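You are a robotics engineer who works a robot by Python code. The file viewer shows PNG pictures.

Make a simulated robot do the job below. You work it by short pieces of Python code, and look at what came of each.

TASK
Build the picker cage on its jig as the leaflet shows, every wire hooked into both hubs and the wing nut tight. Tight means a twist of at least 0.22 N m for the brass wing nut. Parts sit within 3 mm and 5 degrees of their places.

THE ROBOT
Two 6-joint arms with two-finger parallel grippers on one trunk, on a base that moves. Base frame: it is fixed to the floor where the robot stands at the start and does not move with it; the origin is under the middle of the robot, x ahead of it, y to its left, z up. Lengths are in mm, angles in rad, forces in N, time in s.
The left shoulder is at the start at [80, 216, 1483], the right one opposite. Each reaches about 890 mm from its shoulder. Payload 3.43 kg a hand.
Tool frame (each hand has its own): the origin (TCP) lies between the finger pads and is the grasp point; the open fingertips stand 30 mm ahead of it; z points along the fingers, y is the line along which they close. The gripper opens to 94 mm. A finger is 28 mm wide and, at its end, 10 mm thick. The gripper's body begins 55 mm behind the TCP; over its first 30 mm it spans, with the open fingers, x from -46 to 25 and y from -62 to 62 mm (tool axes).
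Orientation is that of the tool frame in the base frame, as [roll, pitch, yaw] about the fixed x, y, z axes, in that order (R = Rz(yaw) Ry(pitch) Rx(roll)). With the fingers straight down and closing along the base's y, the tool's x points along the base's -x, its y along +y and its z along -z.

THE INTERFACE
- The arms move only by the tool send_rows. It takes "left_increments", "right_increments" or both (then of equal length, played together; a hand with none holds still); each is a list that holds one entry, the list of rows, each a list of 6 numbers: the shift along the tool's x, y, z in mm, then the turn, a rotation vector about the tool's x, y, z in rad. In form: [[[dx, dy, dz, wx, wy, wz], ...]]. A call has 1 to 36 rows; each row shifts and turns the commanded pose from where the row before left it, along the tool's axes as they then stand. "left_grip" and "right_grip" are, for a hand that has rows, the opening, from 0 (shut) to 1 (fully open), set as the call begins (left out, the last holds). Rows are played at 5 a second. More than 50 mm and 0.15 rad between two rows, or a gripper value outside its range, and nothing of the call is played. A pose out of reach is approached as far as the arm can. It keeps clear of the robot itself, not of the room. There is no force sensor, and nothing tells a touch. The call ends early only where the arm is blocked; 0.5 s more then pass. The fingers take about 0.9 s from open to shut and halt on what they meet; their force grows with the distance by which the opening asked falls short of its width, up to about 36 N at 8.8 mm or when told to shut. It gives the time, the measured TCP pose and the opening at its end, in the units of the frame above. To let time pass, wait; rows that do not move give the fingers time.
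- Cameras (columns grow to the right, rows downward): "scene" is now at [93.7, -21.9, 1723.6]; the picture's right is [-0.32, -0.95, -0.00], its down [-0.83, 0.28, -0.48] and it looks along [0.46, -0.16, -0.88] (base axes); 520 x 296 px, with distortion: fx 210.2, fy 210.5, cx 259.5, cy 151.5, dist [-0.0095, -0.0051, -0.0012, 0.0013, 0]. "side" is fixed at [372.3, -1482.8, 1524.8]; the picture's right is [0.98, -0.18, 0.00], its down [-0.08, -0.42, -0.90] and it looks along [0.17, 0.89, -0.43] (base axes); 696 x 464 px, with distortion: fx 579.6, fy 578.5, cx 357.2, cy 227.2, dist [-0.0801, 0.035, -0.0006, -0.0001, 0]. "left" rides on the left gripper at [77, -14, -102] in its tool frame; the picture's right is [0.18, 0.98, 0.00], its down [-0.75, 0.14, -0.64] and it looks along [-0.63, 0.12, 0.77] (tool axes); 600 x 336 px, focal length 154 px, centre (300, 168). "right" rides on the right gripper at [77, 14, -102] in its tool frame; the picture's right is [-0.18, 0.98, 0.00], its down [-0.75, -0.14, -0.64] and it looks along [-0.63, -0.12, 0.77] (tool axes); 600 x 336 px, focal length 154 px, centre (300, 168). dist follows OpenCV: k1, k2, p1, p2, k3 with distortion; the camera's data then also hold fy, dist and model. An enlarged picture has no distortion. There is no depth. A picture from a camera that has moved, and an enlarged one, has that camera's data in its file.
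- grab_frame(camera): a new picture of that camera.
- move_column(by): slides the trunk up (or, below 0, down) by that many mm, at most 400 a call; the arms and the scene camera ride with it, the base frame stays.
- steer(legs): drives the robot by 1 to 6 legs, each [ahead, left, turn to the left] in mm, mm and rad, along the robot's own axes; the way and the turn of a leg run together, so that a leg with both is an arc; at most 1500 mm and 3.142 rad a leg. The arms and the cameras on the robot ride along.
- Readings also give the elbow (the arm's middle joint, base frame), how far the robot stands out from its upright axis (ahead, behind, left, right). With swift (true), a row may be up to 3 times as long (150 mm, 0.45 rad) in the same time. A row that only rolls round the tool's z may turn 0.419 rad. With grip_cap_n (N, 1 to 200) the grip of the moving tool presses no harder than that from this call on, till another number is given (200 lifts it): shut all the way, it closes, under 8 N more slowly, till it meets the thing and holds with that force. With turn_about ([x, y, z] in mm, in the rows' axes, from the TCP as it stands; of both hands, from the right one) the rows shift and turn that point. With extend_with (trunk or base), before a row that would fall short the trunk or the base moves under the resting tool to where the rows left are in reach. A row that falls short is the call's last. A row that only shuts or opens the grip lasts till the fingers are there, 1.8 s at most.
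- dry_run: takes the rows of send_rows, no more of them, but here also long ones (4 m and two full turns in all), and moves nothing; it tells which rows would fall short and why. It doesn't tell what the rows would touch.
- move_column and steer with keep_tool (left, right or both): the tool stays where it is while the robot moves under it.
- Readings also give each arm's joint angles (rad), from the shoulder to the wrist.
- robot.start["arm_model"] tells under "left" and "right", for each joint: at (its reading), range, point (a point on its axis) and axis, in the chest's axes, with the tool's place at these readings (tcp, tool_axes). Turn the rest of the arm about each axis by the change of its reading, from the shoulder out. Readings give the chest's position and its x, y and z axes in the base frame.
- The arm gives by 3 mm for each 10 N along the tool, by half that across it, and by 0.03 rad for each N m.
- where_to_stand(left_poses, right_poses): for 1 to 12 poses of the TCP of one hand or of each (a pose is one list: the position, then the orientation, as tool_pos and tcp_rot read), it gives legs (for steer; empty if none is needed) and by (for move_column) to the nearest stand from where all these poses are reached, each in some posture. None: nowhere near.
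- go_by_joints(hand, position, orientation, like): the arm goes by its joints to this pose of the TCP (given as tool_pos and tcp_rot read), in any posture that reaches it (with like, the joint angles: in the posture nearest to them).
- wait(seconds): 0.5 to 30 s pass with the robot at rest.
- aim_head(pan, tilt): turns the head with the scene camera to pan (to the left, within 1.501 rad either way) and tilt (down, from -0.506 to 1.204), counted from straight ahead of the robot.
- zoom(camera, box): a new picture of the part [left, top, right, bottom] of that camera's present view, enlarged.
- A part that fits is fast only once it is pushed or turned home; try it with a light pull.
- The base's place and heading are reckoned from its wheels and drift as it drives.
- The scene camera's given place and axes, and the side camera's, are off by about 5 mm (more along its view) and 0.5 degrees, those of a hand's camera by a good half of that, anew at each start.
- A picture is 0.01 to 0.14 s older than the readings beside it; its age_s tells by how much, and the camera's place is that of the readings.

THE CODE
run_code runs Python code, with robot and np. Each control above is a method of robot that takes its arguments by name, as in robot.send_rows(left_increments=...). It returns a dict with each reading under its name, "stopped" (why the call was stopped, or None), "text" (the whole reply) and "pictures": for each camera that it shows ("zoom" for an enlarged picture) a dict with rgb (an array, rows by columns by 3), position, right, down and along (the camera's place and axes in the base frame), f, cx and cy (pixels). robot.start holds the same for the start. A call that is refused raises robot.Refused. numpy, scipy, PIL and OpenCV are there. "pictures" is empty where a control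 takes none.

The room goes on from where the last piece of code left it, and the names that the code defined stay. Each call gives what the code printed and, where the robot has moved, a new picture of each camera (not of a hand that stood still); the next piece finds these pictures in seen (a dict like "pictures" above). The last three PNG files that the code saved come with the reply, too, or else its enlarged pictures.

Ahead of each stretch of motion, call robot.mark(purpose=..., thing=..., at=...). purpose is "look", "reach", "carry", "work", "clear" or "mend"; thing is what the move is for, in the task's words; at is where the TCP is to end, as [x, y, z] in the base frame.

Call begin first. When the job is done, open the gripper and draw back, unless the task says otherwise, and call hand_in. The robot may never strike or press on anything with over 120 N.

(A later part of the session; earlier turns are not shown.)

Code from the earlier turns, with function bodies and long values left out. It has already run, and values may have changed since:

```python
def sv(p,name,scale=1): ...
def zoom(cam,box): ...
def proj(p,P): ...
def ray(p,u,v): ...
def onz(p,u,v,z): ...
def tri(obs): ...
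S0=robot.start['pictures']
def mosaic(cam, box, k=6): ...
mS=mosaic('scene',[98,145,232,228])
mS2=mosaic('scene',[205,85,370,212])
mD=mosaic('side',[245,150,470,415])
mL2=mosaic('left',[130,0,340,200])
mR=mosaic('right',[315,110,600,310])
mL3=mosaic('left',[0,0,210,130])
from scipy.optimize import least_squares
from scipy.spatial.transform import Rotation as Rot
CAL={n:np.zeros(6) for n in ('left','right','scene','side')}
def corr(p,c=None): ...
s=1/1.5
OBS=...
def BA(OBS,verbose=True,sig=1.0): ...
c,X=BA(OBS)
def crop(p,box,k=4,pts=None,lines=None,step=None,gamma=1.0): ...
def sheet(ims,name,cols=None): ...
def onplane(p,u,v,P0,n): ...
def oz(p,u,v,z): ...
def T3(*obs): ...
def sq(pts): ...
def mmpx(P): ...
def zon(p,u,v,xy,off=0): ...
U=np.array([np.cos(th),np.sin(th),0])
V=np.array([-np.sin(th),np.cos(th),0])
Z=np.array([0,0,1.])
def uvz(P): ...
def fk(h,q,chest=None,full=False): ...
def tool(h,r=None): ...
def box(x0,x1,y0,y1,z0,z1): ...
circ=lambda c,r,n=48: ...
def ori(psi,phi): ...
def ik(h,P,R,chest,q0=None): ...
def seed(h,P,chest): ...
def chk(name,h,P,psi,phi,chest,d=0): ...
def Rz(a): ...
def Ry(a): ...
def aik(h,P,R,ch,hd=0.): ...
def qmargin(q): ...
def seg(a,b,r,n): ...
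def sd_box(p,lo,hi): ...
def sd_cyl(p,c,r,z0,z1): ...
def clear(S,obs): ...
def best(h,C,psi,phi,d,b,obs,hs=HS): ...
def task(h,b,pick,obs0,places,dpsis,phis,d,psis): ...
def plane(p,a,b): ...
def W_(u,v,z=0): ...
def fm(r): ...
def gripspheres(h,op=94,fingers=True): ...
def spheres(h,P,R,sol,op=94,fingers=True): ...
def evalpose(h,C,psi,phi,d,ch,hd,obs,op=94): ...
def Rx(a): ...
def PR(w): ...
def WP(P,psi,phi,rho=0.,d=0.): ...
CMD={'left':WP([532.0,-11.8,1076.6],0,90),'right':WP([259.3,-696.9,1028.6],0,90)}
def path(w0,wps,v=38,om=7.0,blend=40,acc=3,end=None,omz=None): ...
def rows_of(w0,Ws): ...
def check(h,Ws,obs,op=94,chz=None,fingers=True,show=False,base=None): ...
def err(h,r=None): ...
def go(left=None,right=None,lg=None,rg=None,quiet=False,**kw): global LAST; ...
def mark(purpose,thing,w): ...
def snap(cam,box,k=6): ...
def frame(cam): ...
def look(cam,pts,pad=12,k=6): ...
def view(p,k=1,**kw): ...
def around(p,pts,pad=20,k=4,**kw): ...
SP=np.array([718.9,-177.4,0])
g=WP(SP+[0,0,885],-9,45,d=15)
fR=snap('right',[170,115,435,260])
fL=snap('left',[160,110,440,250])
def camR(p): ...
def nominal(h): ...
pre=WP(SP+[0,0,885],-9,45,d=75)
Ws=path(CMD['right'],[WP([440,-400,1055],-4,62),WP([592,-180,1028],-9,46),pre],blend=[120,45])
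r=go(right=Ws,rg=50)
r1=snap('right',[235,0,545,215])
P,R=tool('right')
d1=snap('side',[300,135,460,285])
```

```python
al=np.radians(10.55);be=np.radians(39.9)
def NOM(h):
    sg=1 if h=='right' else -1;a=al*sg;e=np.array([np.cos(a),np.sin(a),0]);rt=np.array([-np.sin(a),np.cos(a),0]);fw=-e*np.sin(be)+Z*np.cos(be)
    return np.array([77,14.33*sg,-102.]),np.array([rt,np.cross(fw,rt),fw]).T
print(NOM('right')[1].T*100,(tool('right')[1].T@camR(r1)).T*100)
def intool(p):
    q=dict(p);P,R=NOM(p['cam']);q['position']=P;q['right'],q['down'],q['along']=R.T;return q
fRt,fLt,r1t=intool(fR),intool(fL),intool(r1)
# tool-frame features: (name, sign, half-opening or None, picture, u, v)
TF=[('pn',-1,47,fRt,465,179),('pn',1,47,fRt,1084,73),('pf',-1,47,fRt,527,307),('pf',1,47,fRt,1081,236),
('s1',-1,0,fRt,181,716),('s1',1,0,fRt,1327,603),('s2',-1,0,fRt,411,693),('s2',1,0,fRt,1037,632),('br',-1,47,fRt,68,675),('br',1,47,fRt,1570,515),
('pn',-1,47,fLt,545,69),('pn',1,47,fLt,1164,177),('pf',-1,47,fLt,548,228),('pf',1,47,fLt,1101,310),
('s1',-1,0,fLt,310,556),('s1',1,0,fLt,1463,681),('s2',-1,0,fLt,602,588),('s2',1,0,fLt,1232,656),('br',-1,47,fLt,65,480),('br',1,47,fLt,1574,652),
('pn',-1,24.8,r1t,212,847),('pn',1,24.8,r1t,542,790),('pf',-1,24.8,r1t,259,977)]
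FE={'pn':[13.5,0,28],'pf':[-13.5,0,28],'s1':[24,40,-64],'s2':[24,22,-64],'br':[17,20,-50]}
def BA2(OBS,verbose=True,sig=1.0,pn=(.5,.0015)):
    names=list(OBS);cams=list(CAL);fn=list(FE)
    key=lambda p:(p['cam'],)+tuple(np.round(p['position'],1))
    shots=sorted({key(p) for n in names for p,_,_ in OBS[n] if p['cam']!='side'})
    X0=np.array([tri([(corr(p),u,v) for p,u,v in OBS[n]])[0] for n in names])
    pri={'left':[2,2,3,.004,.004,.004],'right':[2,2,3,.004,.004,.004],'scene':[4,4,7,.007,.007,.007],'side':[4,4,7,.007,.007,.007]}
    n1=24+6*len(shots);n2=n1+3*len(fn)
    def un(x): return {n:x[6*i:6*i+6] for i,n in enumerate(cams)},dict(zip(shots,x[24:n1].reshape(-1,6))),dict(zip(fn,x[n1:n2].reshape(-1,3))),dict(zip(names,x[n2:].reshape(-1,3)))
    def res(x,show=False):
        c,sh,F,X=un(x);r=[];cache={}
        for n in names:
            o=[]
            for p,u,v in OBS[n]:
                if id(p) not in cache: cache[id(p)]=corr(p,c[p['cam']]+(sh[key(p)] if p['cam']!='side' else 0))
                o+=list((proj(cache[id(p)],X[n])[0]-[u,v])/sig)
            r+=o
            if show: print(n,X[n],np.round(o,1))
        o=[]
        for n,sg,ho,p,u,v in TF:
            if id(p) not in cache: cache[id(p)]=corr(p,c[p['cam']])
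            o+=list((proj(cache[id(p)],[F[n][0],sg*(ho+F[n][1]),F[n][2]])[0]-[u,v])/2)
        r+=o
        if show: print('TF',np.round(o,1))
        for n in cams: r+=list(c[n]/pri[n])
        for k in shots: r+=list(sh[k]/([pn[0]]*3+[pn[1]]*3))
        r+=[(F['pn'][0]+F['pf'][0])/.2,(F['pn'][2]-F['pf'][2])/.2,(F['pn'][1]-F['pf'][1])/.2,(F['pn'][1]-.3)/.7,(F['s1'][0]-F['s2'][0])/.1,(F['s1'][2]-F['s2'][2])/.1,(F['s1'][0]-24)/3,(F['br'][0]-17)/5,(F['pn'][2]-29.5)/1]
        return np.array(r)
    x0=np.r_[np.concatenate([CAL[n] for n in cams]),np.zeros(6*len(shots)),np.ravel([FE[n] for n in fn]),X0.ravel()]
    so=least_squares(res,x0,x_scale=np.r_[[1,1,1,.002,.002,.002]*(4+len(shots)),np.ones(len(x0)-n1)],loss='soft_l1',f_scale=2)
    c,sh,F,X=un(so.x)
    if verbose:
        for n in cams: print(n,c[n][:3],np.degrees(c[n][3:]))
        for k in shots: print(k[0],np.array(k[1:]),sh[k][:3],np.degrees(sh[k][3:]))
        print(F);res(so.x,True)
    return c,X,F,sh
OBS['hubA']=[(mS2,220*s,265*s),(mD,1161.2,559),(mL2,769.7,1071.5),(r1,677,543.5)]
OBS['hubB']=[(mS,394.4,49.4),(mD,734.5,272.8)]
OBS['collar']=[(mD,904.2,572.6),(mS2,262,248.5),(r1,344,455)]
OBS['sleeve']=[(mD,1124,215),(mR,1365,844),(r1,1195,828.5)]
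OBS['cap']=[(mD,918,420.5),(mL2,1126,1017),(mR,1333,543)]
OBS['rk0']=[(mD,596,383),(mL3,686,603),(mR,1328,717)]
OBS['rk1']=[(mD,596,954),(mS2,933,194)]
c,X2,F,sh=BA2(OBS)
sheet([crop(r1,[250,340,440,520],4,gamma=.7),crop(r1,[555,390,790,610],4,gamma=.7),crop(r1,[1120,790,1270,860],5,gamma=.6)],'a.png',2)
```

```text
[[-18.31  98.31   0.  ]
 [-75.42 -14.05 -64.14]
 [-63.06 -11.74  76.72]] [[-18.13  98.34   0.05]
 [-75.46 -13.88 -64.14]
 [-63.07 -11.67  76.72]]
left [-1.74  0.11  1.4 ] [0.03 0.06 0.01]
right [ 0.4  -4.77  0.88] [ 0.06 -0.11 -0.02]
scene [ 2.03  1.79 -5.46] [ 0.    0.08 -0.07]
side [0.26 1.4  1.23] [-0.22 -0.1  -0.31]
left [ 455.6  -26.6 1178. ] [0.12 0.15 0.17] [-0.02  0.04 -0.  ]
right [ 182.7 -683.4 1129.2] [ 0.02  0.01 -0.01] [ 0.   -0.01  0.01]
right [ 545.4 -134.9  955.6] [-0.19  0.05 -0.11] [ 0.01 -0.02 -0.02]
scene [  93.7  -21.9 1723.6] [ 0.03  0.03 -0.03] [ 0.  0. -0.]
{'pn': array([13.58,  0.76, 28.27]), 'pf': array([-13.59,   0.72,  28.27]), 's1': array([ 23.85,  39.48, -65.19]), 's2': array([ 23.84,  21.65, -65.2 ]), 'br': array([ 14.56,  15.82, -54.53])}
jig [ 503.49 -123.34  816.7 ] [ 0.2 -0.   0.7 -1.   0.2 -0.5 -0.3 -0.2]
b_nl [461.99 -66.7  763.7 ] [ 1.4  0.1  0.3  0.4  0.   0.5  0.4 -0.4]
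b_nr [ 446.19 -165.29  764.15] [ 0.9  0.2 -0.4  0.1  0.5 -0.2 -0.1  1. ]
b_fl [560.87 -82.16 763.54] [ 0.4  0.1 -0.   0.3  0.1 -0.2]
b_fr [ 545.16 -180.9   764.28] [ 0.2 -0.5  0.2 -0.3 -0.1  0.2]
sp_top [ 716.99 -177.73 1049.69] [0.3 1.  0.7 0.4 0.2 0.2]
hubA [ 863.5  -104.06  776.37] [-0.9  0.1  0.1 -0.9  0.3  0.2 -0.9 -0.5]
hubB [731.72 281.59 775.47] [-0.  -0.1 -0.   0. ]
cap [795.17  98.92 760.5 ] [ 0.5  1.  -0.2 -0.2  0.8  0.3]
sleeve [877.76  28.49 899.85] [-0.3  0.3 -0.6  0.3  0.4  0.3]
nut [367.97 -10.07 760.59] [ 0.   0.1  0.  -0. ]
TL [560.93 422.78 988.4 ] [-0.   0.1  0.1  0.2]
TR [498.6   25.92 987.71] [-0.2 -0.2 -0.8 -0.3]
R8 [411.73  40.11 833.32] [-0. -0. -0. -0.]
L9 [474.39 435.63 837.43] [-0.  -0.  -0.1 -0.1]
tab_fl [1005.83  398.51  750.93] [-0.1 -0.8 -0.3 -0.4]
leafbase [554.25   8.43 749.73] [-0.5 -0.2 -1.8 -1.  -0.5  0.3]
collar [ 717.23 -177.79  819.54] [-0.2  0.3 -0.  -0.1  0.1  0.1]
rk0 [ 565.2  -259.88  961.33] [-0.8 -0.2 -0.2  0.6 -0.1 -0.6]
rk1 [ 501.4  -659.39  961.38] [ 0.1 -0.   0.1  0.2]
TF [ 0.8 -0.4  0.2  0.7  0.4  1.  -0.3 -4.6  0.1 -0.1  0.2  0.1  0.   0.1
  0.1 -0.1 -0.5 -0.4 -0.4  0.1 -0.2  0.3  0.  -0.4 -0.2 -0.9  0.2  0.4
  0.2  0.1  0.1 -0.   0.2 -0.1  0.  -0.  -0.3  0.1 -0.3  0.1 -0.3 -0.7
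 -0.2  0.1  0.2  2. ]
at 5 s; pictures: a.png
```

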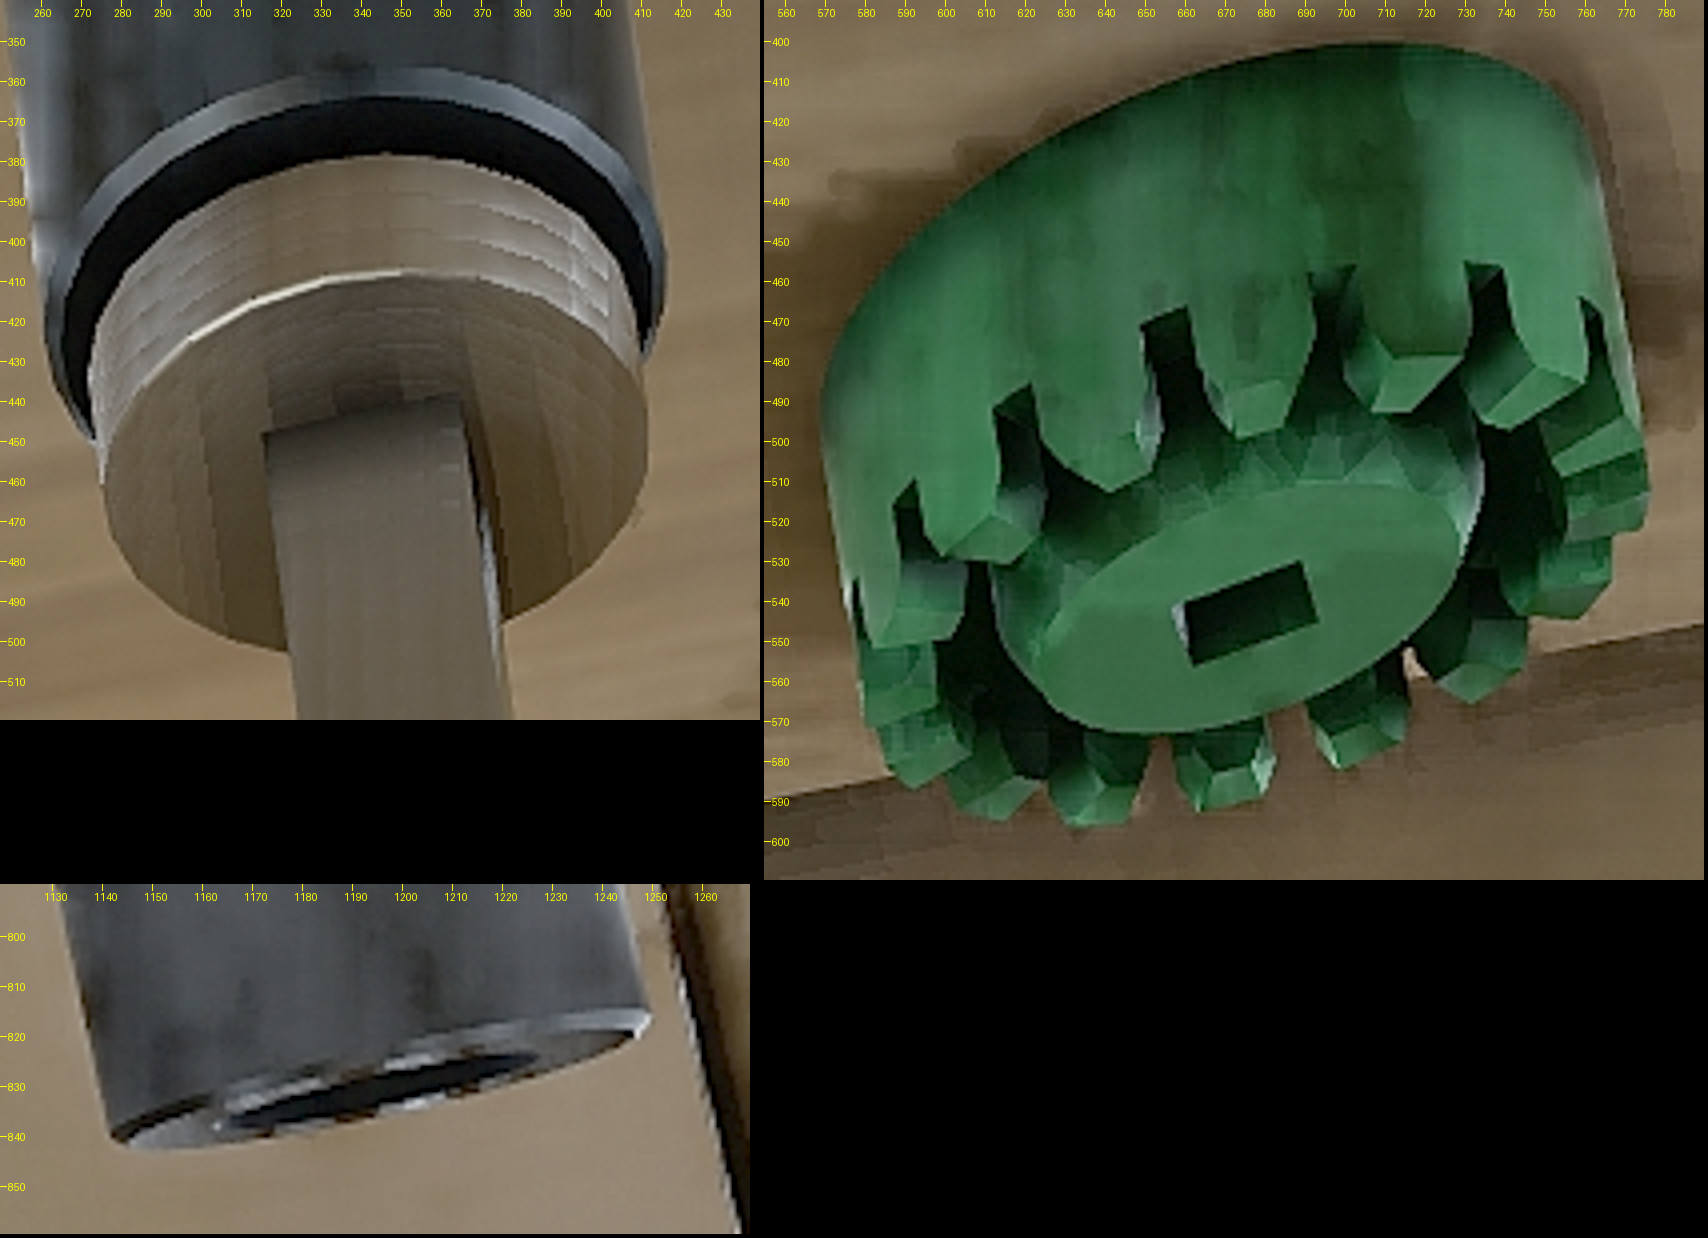

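```python
CAL.update(c);X.update(X2);FE.update(F);J=X['jig'].copy()
a,b=oz(r1,315.5,448.5,819.5),oz(r1,364.5,439,819.5);print(a,b,np.linalg.norm(a-b),np.degrees(np.arctan2(*(b-a)[[1,0]]))-90,(a+b)/2+U*5)
print('hubA',sq([oz(r1,*q,776.4) for q in [(656.5,542.5),(689,530),(693.5,545),(661.8,556)]]))
print('sleeve ID/OD',np.linalg.norm(oz(r1,1162,838,899.85)-oz(r1,1228,824,899.85)),np.linalg.norm(oz(r1,1142,841,899.3)-oz(r1,1250,816,899.3)))
print('jig yaw',[np.degrees(np.arctan2(*(X[b_]-X[a_])[[1,0]])) for a_,b_ in (('b_nl','b_fl'),('b_nr','b_fr'),('b_nr','b_nl'),('b_fr','b_fl'))])
def actual(h):
    f=frame(h);Pn,Rn=NOM(h);R2=camR(f)@Rn.T;P2=f['position']-R2@Pn;P,R=tool(h);Pc,Rc=PR(CMD[h])
    e1=np.r_[P-Pc,np.degrees(Rot.from_matrix(R@Rc.T).as_rotvec())];e2=np.r_[P2-Pc,np.degrees(Rot.from_matrix(R2@Rc.T).as_rotvec())]
    return e1,e2
print(actual('right'),actual('left'))
```

```text
[ 713.13 -182.15  819.5 ] [ 714.94 -172.31  819.5 ] 9.997292098628499 -10.435779829933352 [ 718.98 -178.01  819.5 ]
hubA (array([ 863.86, -104.09]), np.float64(10.0), np.float64(10.3))
sleeve ID/OD 15.414707043638082 25.331613678068656
jig yaw [np.float64(-8.884761288456367), np.float64(-8.964352427717014), np.float64(80.89910532422435), np.float64(80.96014340399577)]
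(array([ 2.38, -0.5 , -0.53, -0.12,  0.16,  0.05]), array([ 1.66,  0.42, -0.38, -0.21,  0.18,  0.11])) (array([ 1.1 ,  0.4 , -1.4 ,  0.03, -0.17, -0.03]), array([ 1.03, -0.6 , -0.92, -0.09, -0.08,  0.02]))
at 5 s; pictures: none, as the robot has not moved
```

```python
E={'right':np.array([2.0,-.1,-.5]),'left':np.array([1.,0,-1.])}
g=WP(np.array([717.5,-177.8,885])-E['right'],-9,45,d=15)
mark('reach','spindle',g)
go(right=path(CMD['right'],[g],v=22,acc=2),rg=30)
print(actual('right'))
r2=snap('right',[240,0,345,215])
go(right=[g],rg=0)
print(actual('right'))
r3=snap('right',[240,0,345,215]);d2=snap('side',[340,150,440,280])
sheet([view(r2,gamma=.7),view(r3,gamma=.7)],'a.png');view(d2,1.5,gamma=.7).save('b.png')
```

```text
right t 6.2 cmd [ 705.02 -176.04  896.11   -9.     45.      0.  ] err [ 1.28 -0.96 -1.21] [ 0.19 -0.01  0.1 ] grip 29.6 q [-0.13  0.47  0.    0.79 -0.4  -0.52  0.56] chest [-0.3, 0.6, 1482.2]
(array([ 1.28, -0.96, -1.21,  0.19, -0.01,  0.1 ]), array([ 2.09, -1.15, -1.7 ,  0.13, -0.12,  0.01]))
right t 6.9 cmd [ 705.02 -176.04  896.11   -9.     45.      0.  ] err [ 1.28 -0.96 -1.11] [ 0.19 -0.01  0.1 ] grip 13.9 q [-0.13  0.47  0.    0.79 -0.4  -0.52  0.56] chest [-0.3, 0.5, 1482.2]
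(array([ 1.28, -0.96, -1.11,  0.19, -0.01,  0.1 ]), array([ 2.11, -1.12, -1.54,  0.14, -0.15,  0.02]))
at 7 s; pictures: scene, right, side, a.png, b.png
```

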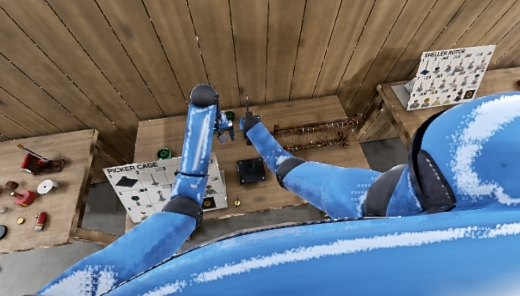

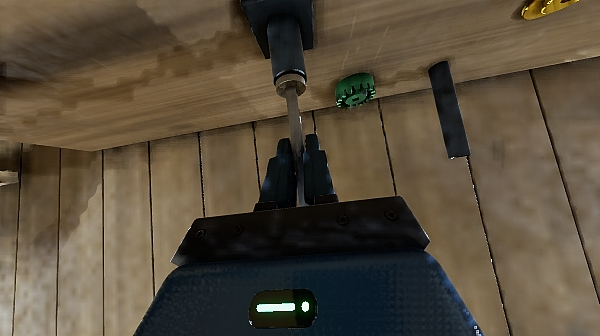

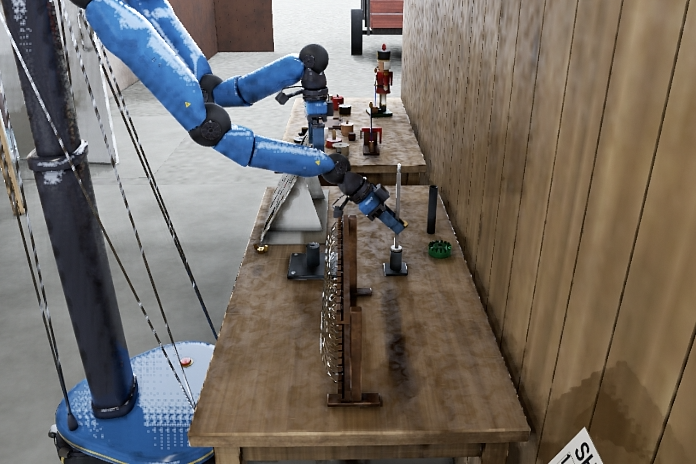

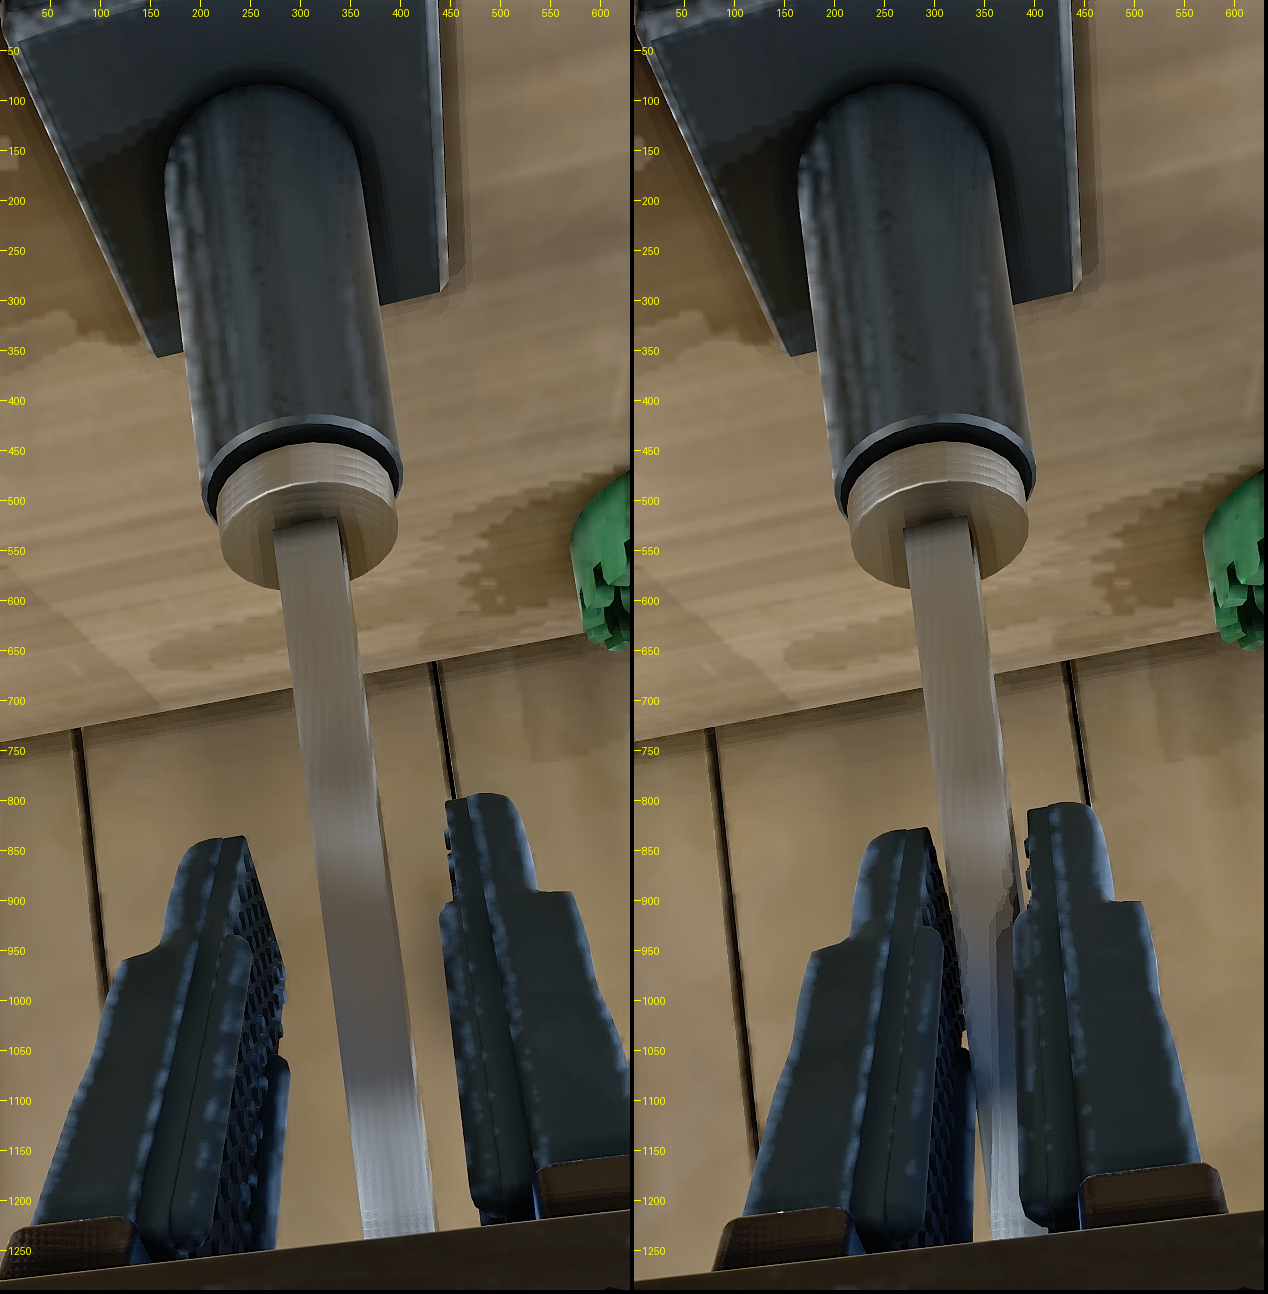

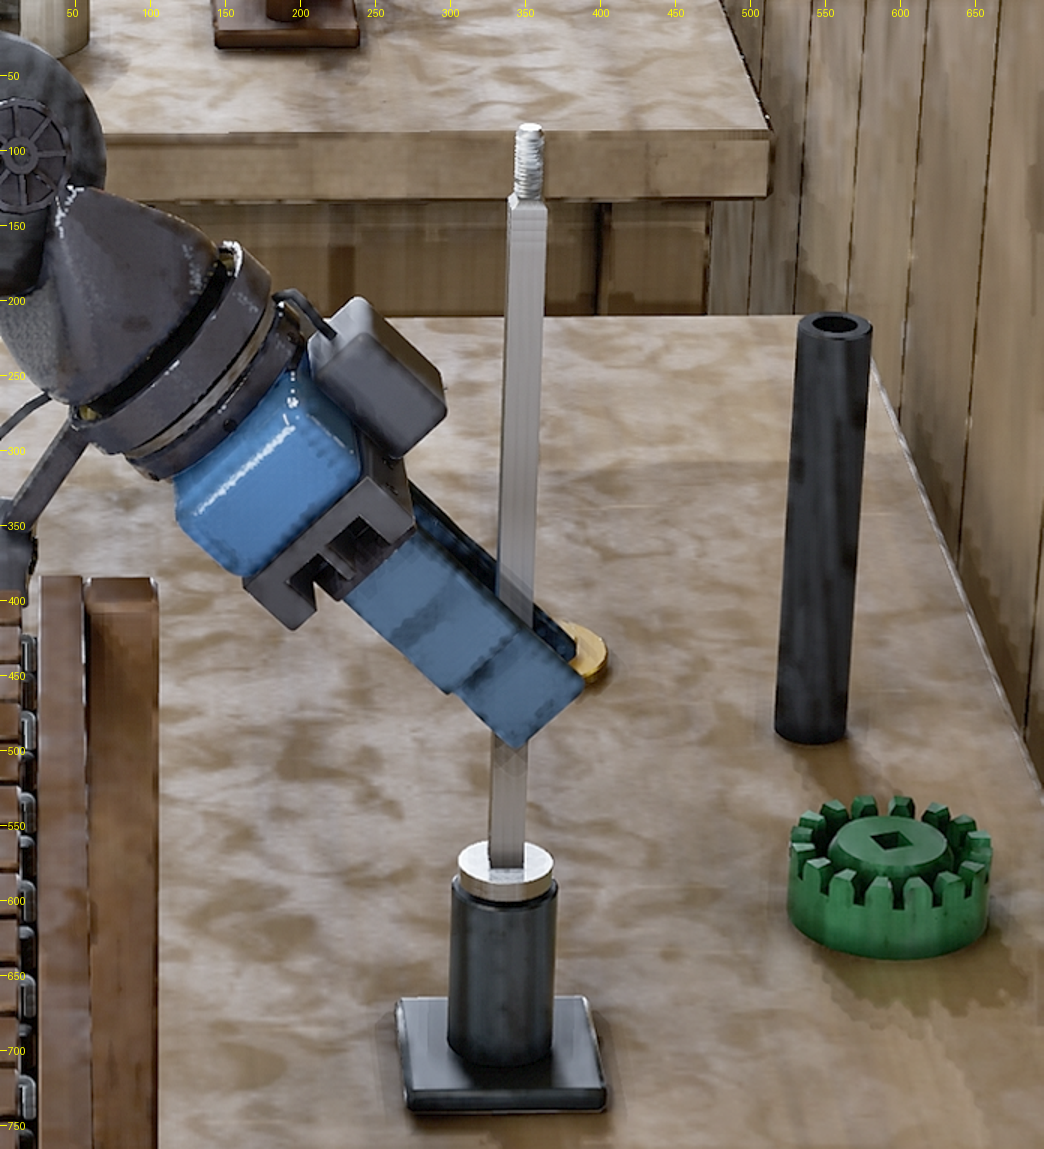

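```python
off=g[:3]+np.array([1.7,-1.0,-1.4])-np.array([717.4,-177.8,0])   # actual TCP minus rod foot point (xy), TCP z
def spw(xy,dz): return WP([xy[0]+off[0]-1.7,xy[1]+off[1]+1.0,g[2]+dz],-9,45)
above=spw(J,76)
up=g.copy();up[2]+=76
Ws=np.vstack([path(g,[up],v=16,acc=2,end=2),path(up,[spw([540,-170],80),above],v=28,blend=50)])
check('right',Ws,[],op=14)
mark('carry','spindle',above)
go(right=Ws)
print(actual('right'))
r4=snap('right',[235,0,345,215]);d3=snap('side',[270,140,350,285]);l1=snap('left',[180,0,300,110])
sheet([view(r4,gamma=.7),view(d3,1.5,gamma=.7)],'a.png');view(l1,1.5,gamma=.7).save('b.png')
```

```text
right 17 rows; clearance 50 to rack at row 0; joint margin 0.71 at row 16; max dq 0.11 end q [-0.41 -0.18  0.    1.86 -0.46 -1.03  0.67]
right t 10.6 cmd [ 491.11 -121.58  972.11   -9.     45.      0.  ] err [ 0.09 -1.22 -2.01] [0.03 0.02 0.05] grip 13.9 q [-0.41 -0.18  0.    1.85 -0.46 -1.02  0.67] chest [-0.2, 0.6, 1482.2]
(array([ 0.09, -1.22, -2.01,  0.03,  0.02,  0.05]), array([ 2.37, -1.03, -1.6 ,  0.16, -0.04, -0.  ]))
at 11 s; pictures: scene, right, side, a.png, b.png
```

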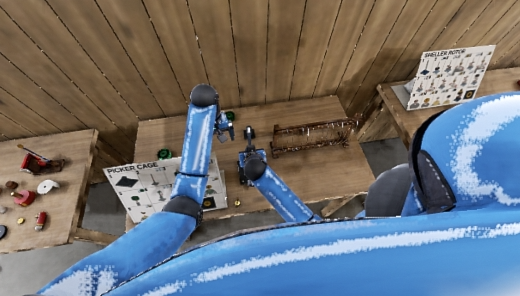

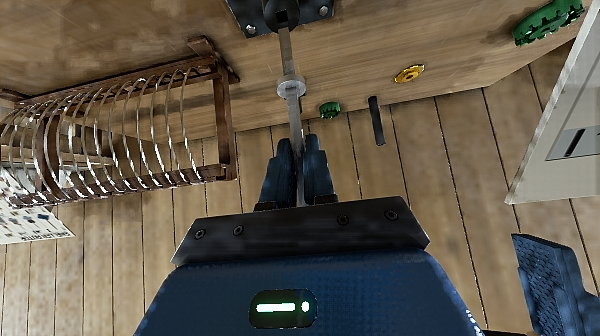

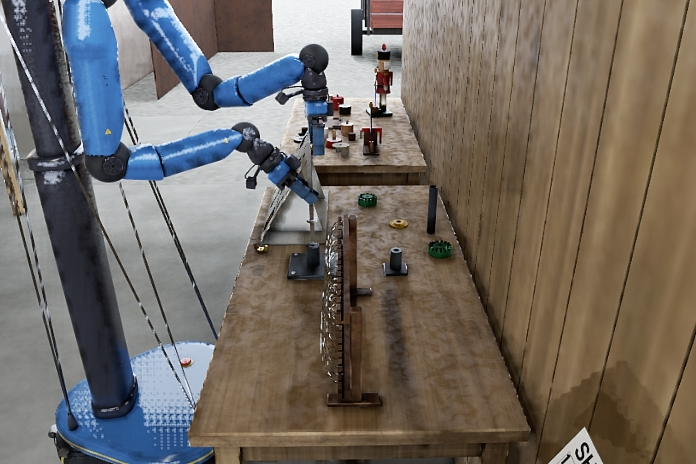

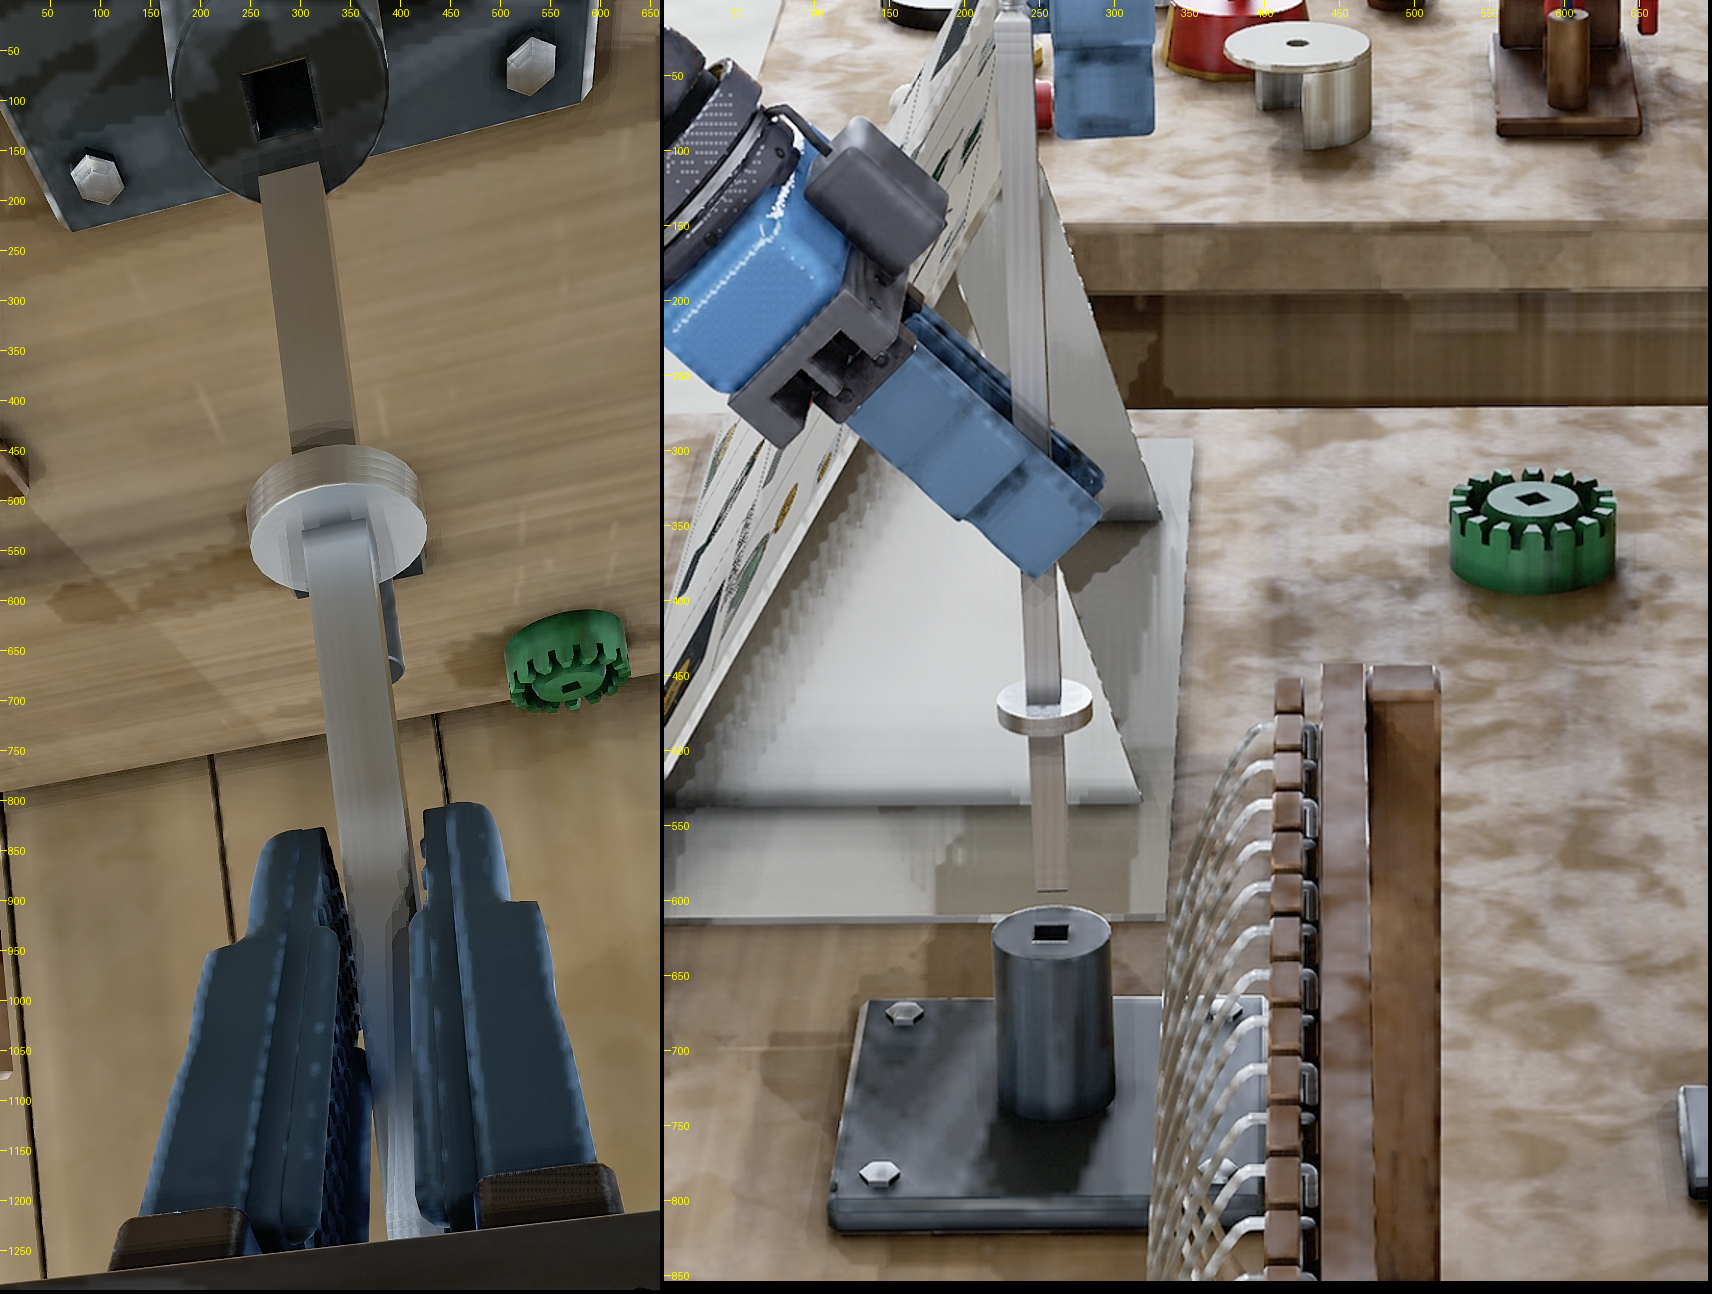

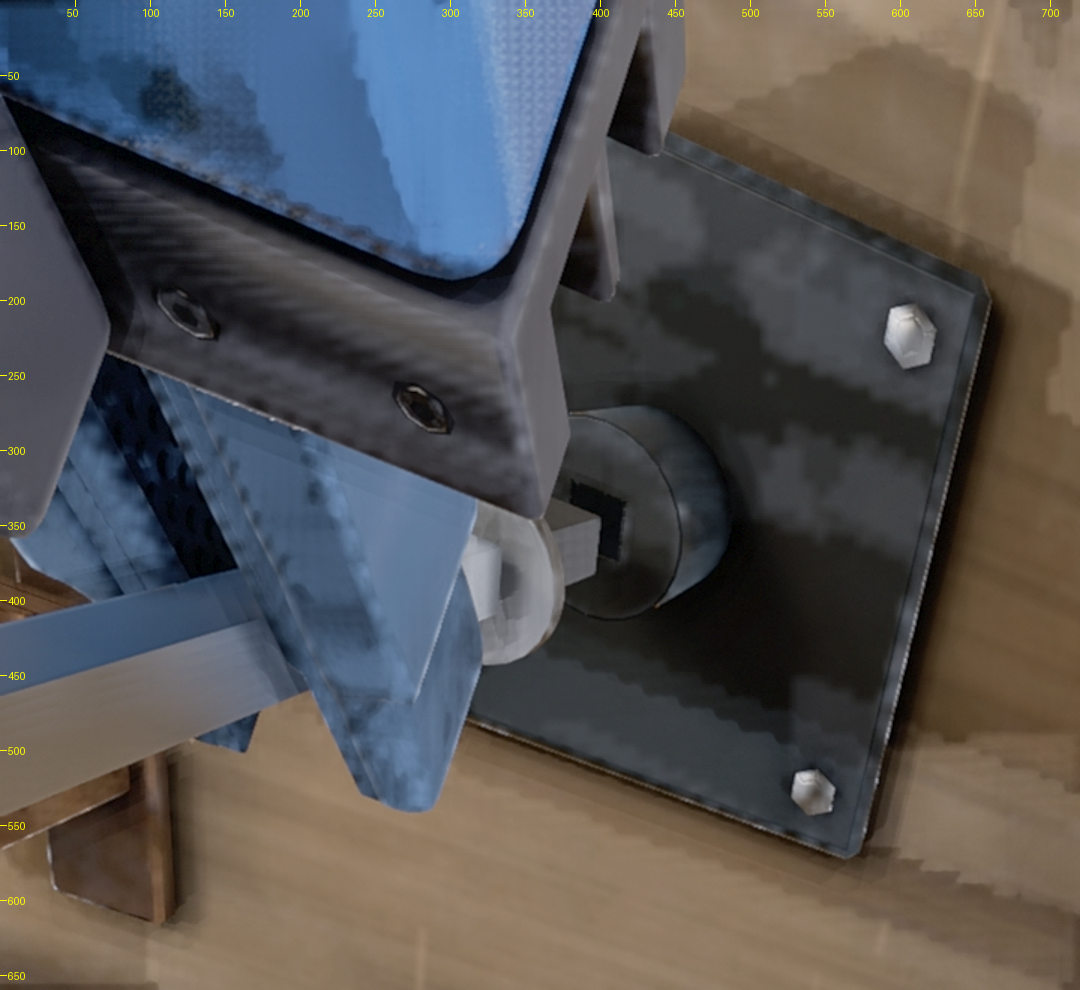

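```python
sheet([crop(r4,[220,40,350,200],6,gamma=.55),crop(d3,[230,570,290,645],12,gamma=.7),crop(l1,[350,305,430,400],9,gamma=.55)],'a.png',2)
```

```text
at 11 s; pictures: a.png
```

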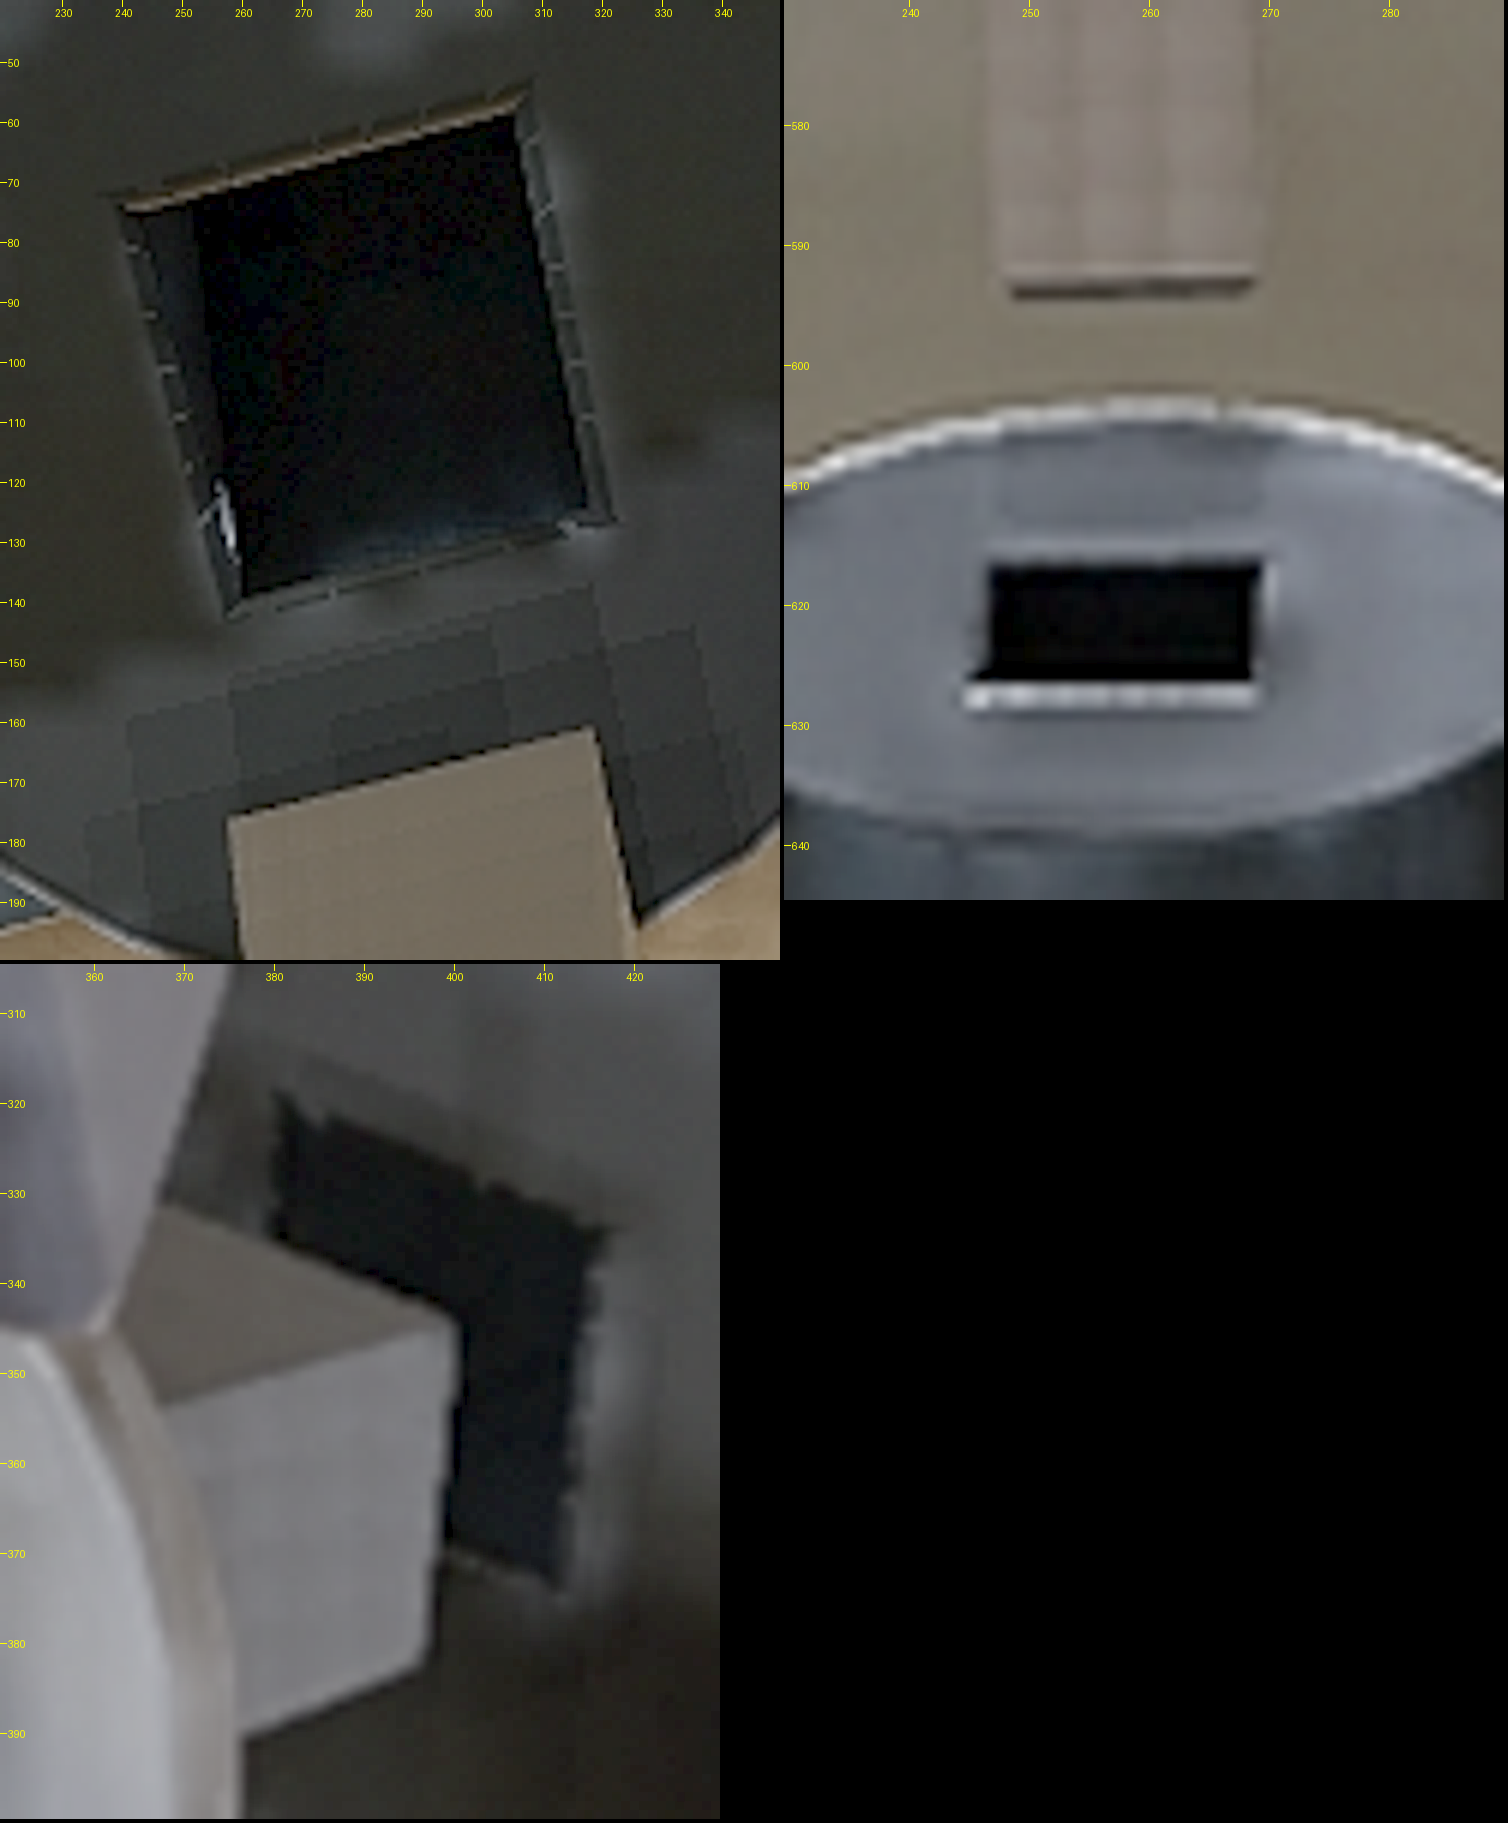

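```python
def relfit(ref,part,x0=(0,0,10,0)):
    # ref: [(pic,[3D pts],[px])], part: [(pic,[local uvz pts],[px])]; returns part offset (u,v,z,yaw) from J
    offs={}
    for p,P,q in ref:
        d=np.array(q)-proj(corr(p),P);offs[id(p)]=d.mean(0);print(p['cam'],'offset',d.mean(0),'res',(d-d.mean(0)).ravel())
    def res(x):
        r=[]
        for p,P,q in part:
            L=np.array(P,float)@Rz(np.radians(x[3])).T+x[:3];Pw=J+L@np.array([U,V,Z])
            r+=list((proj(corr(p),Pw)+offs[id(p)]-q).ravel())
        return np.array(r)
    so=least_squares(res,x0);print('fit',so.x,'res',so.fun);return so.x
def JW(L): return J+np.array(L,float)@np.array([U,V,Z])
print(sq([oz(r4,*q,816.7) for q in [(237.5,72),(308.5,53.5),(322.5,126.5),(257.5,143)]]),sq([oz(r4,*q,816.2) for q in [(241,75.5),(305,59),(317.5,125),(260.5,139)]]))
a=5.7
ref=[(r4,JW([[-a,-a,0],[-a,a,0],[a,a,0],[a,-a,0]]),[(237.5,72),(308.5,53.5),(322.5,126.5),(257.5,143)]),
(d3,JW([[-a,-a,0],[a,-a,0],[a,a,0]]),[(244.6,628),(269.5,627.7),(270.5,615.5)]),
(l1,JW([[-a,-a,0],[-a,a,0],[a,a,0]]),[(380,319),(418,334),(413,374.5)])]
part=[(r4,[[-5,-5,0],[-5,5,0]],[(257.5,176),(318.5,160.5)]),(d3,[[-5,-5,0],[5,-5,0]],[(246.9,593),(269.5,592.6)]),(l1,[[-5,5,0],[5,5,0]],[(400.3,344.3),(396.5,382)])]
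x=relfit(ref,part)
# lean of the rod
print(uvz(onplane(d3,232.5,13,J-V*5,V)),uvz(onplane(d3,258.2,593,J-V*5,V)))
print(uvz(onplane(r4,288,168,J-U*5,U)),uvz(onplane(r4,333,524.5,J-U*5,U)),uvz(onplane(r4,368,800,J-U*5,U)))
```

```text
(array([ 505.47, -123.72]), np.float64(-9.2), np.float64(11.54)) (array([ 505.93, -123.94]), np.float64(-9.1), np.float64(10.37))
right offset [ 2.66 12.97] res [-0.55  0.54  0.85  1.19 -0.05 -0.53 -0.26 -1.19]
side offset [-0.77  1.34] res [ 0.37  0.26 -0.14  0.14 -0.22 -0.41]
left offset [-1.93 -0.53] res [-0.72  0.24  0.4   0.15  0.33 -0.39]
fit [ 1.   -0.02 16.95 -0.04] res [ 0.13  0.36  0.31 -0.03  0.03  0.38 -0.18  0.64  0.14 -0.17 -0.25 -0.47]
[  -2.1    -5.   1101.93] [  0.67  -5.   833.13]
[ -5.     0.23 837.01] [ -5.    -0.22 896.75] [ -5.    -0.52 939.75]
at 11 s; pictures: none, as the robot has not moved
```

```python
def about(w,pt,dpos,dpsi=0,dphi=0,drho=0):
    P,R=PR(w);loc=R.T@(np.array(pt)-P);w2=w.copy();w2[3:]+=[dpsi,dphi,drho];w2[:3]=np.array(pt)+dpos-PR(w2)[1]@loc;return w2
foot=JW([1,0,17])-[1.2,-1.1,-1.8]
w=about(CMD['right'],foot,-1.0*U-14.8*Z,dphi=.55,drho=-.3)
go(right=path(CMD['right'],[w],v=6,acc=1))
print(actual('right'))
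r5=snap('right',[235,0,345,110]);d4=snap('side',[270,140,350,285]);l2=snap('left',[180,0,300,110])
sheet([crop(r5,[220,80,360,240],6,gamma=.55),crop(d4,[230,585,290,645],12,gamma=.7),crop(l2,[350,305,430,400],9,gamma=.55)],'a.png',2)
```

```text
right t 11.7 cmd [ 491.53 -120.93  957.42   -9.     45.55   -0.3 ] err [ 1.07 -0.77 -0.12] [-0.01  0.28  0.03] grip 13.9 q [-0.41 -0.17  0.    1.81 -0.46 -1.    0.68] chest [-0.3, 0.4, 1482.2]
(array([ 1.07, -0.77, -0.12, -0.01,  0.28,  0.03]), array([ 2.44, -0.51, -0.79,  0.03,  0.11,  0.04]))
at 12 s; pictures: scene, right, side, a.png
```

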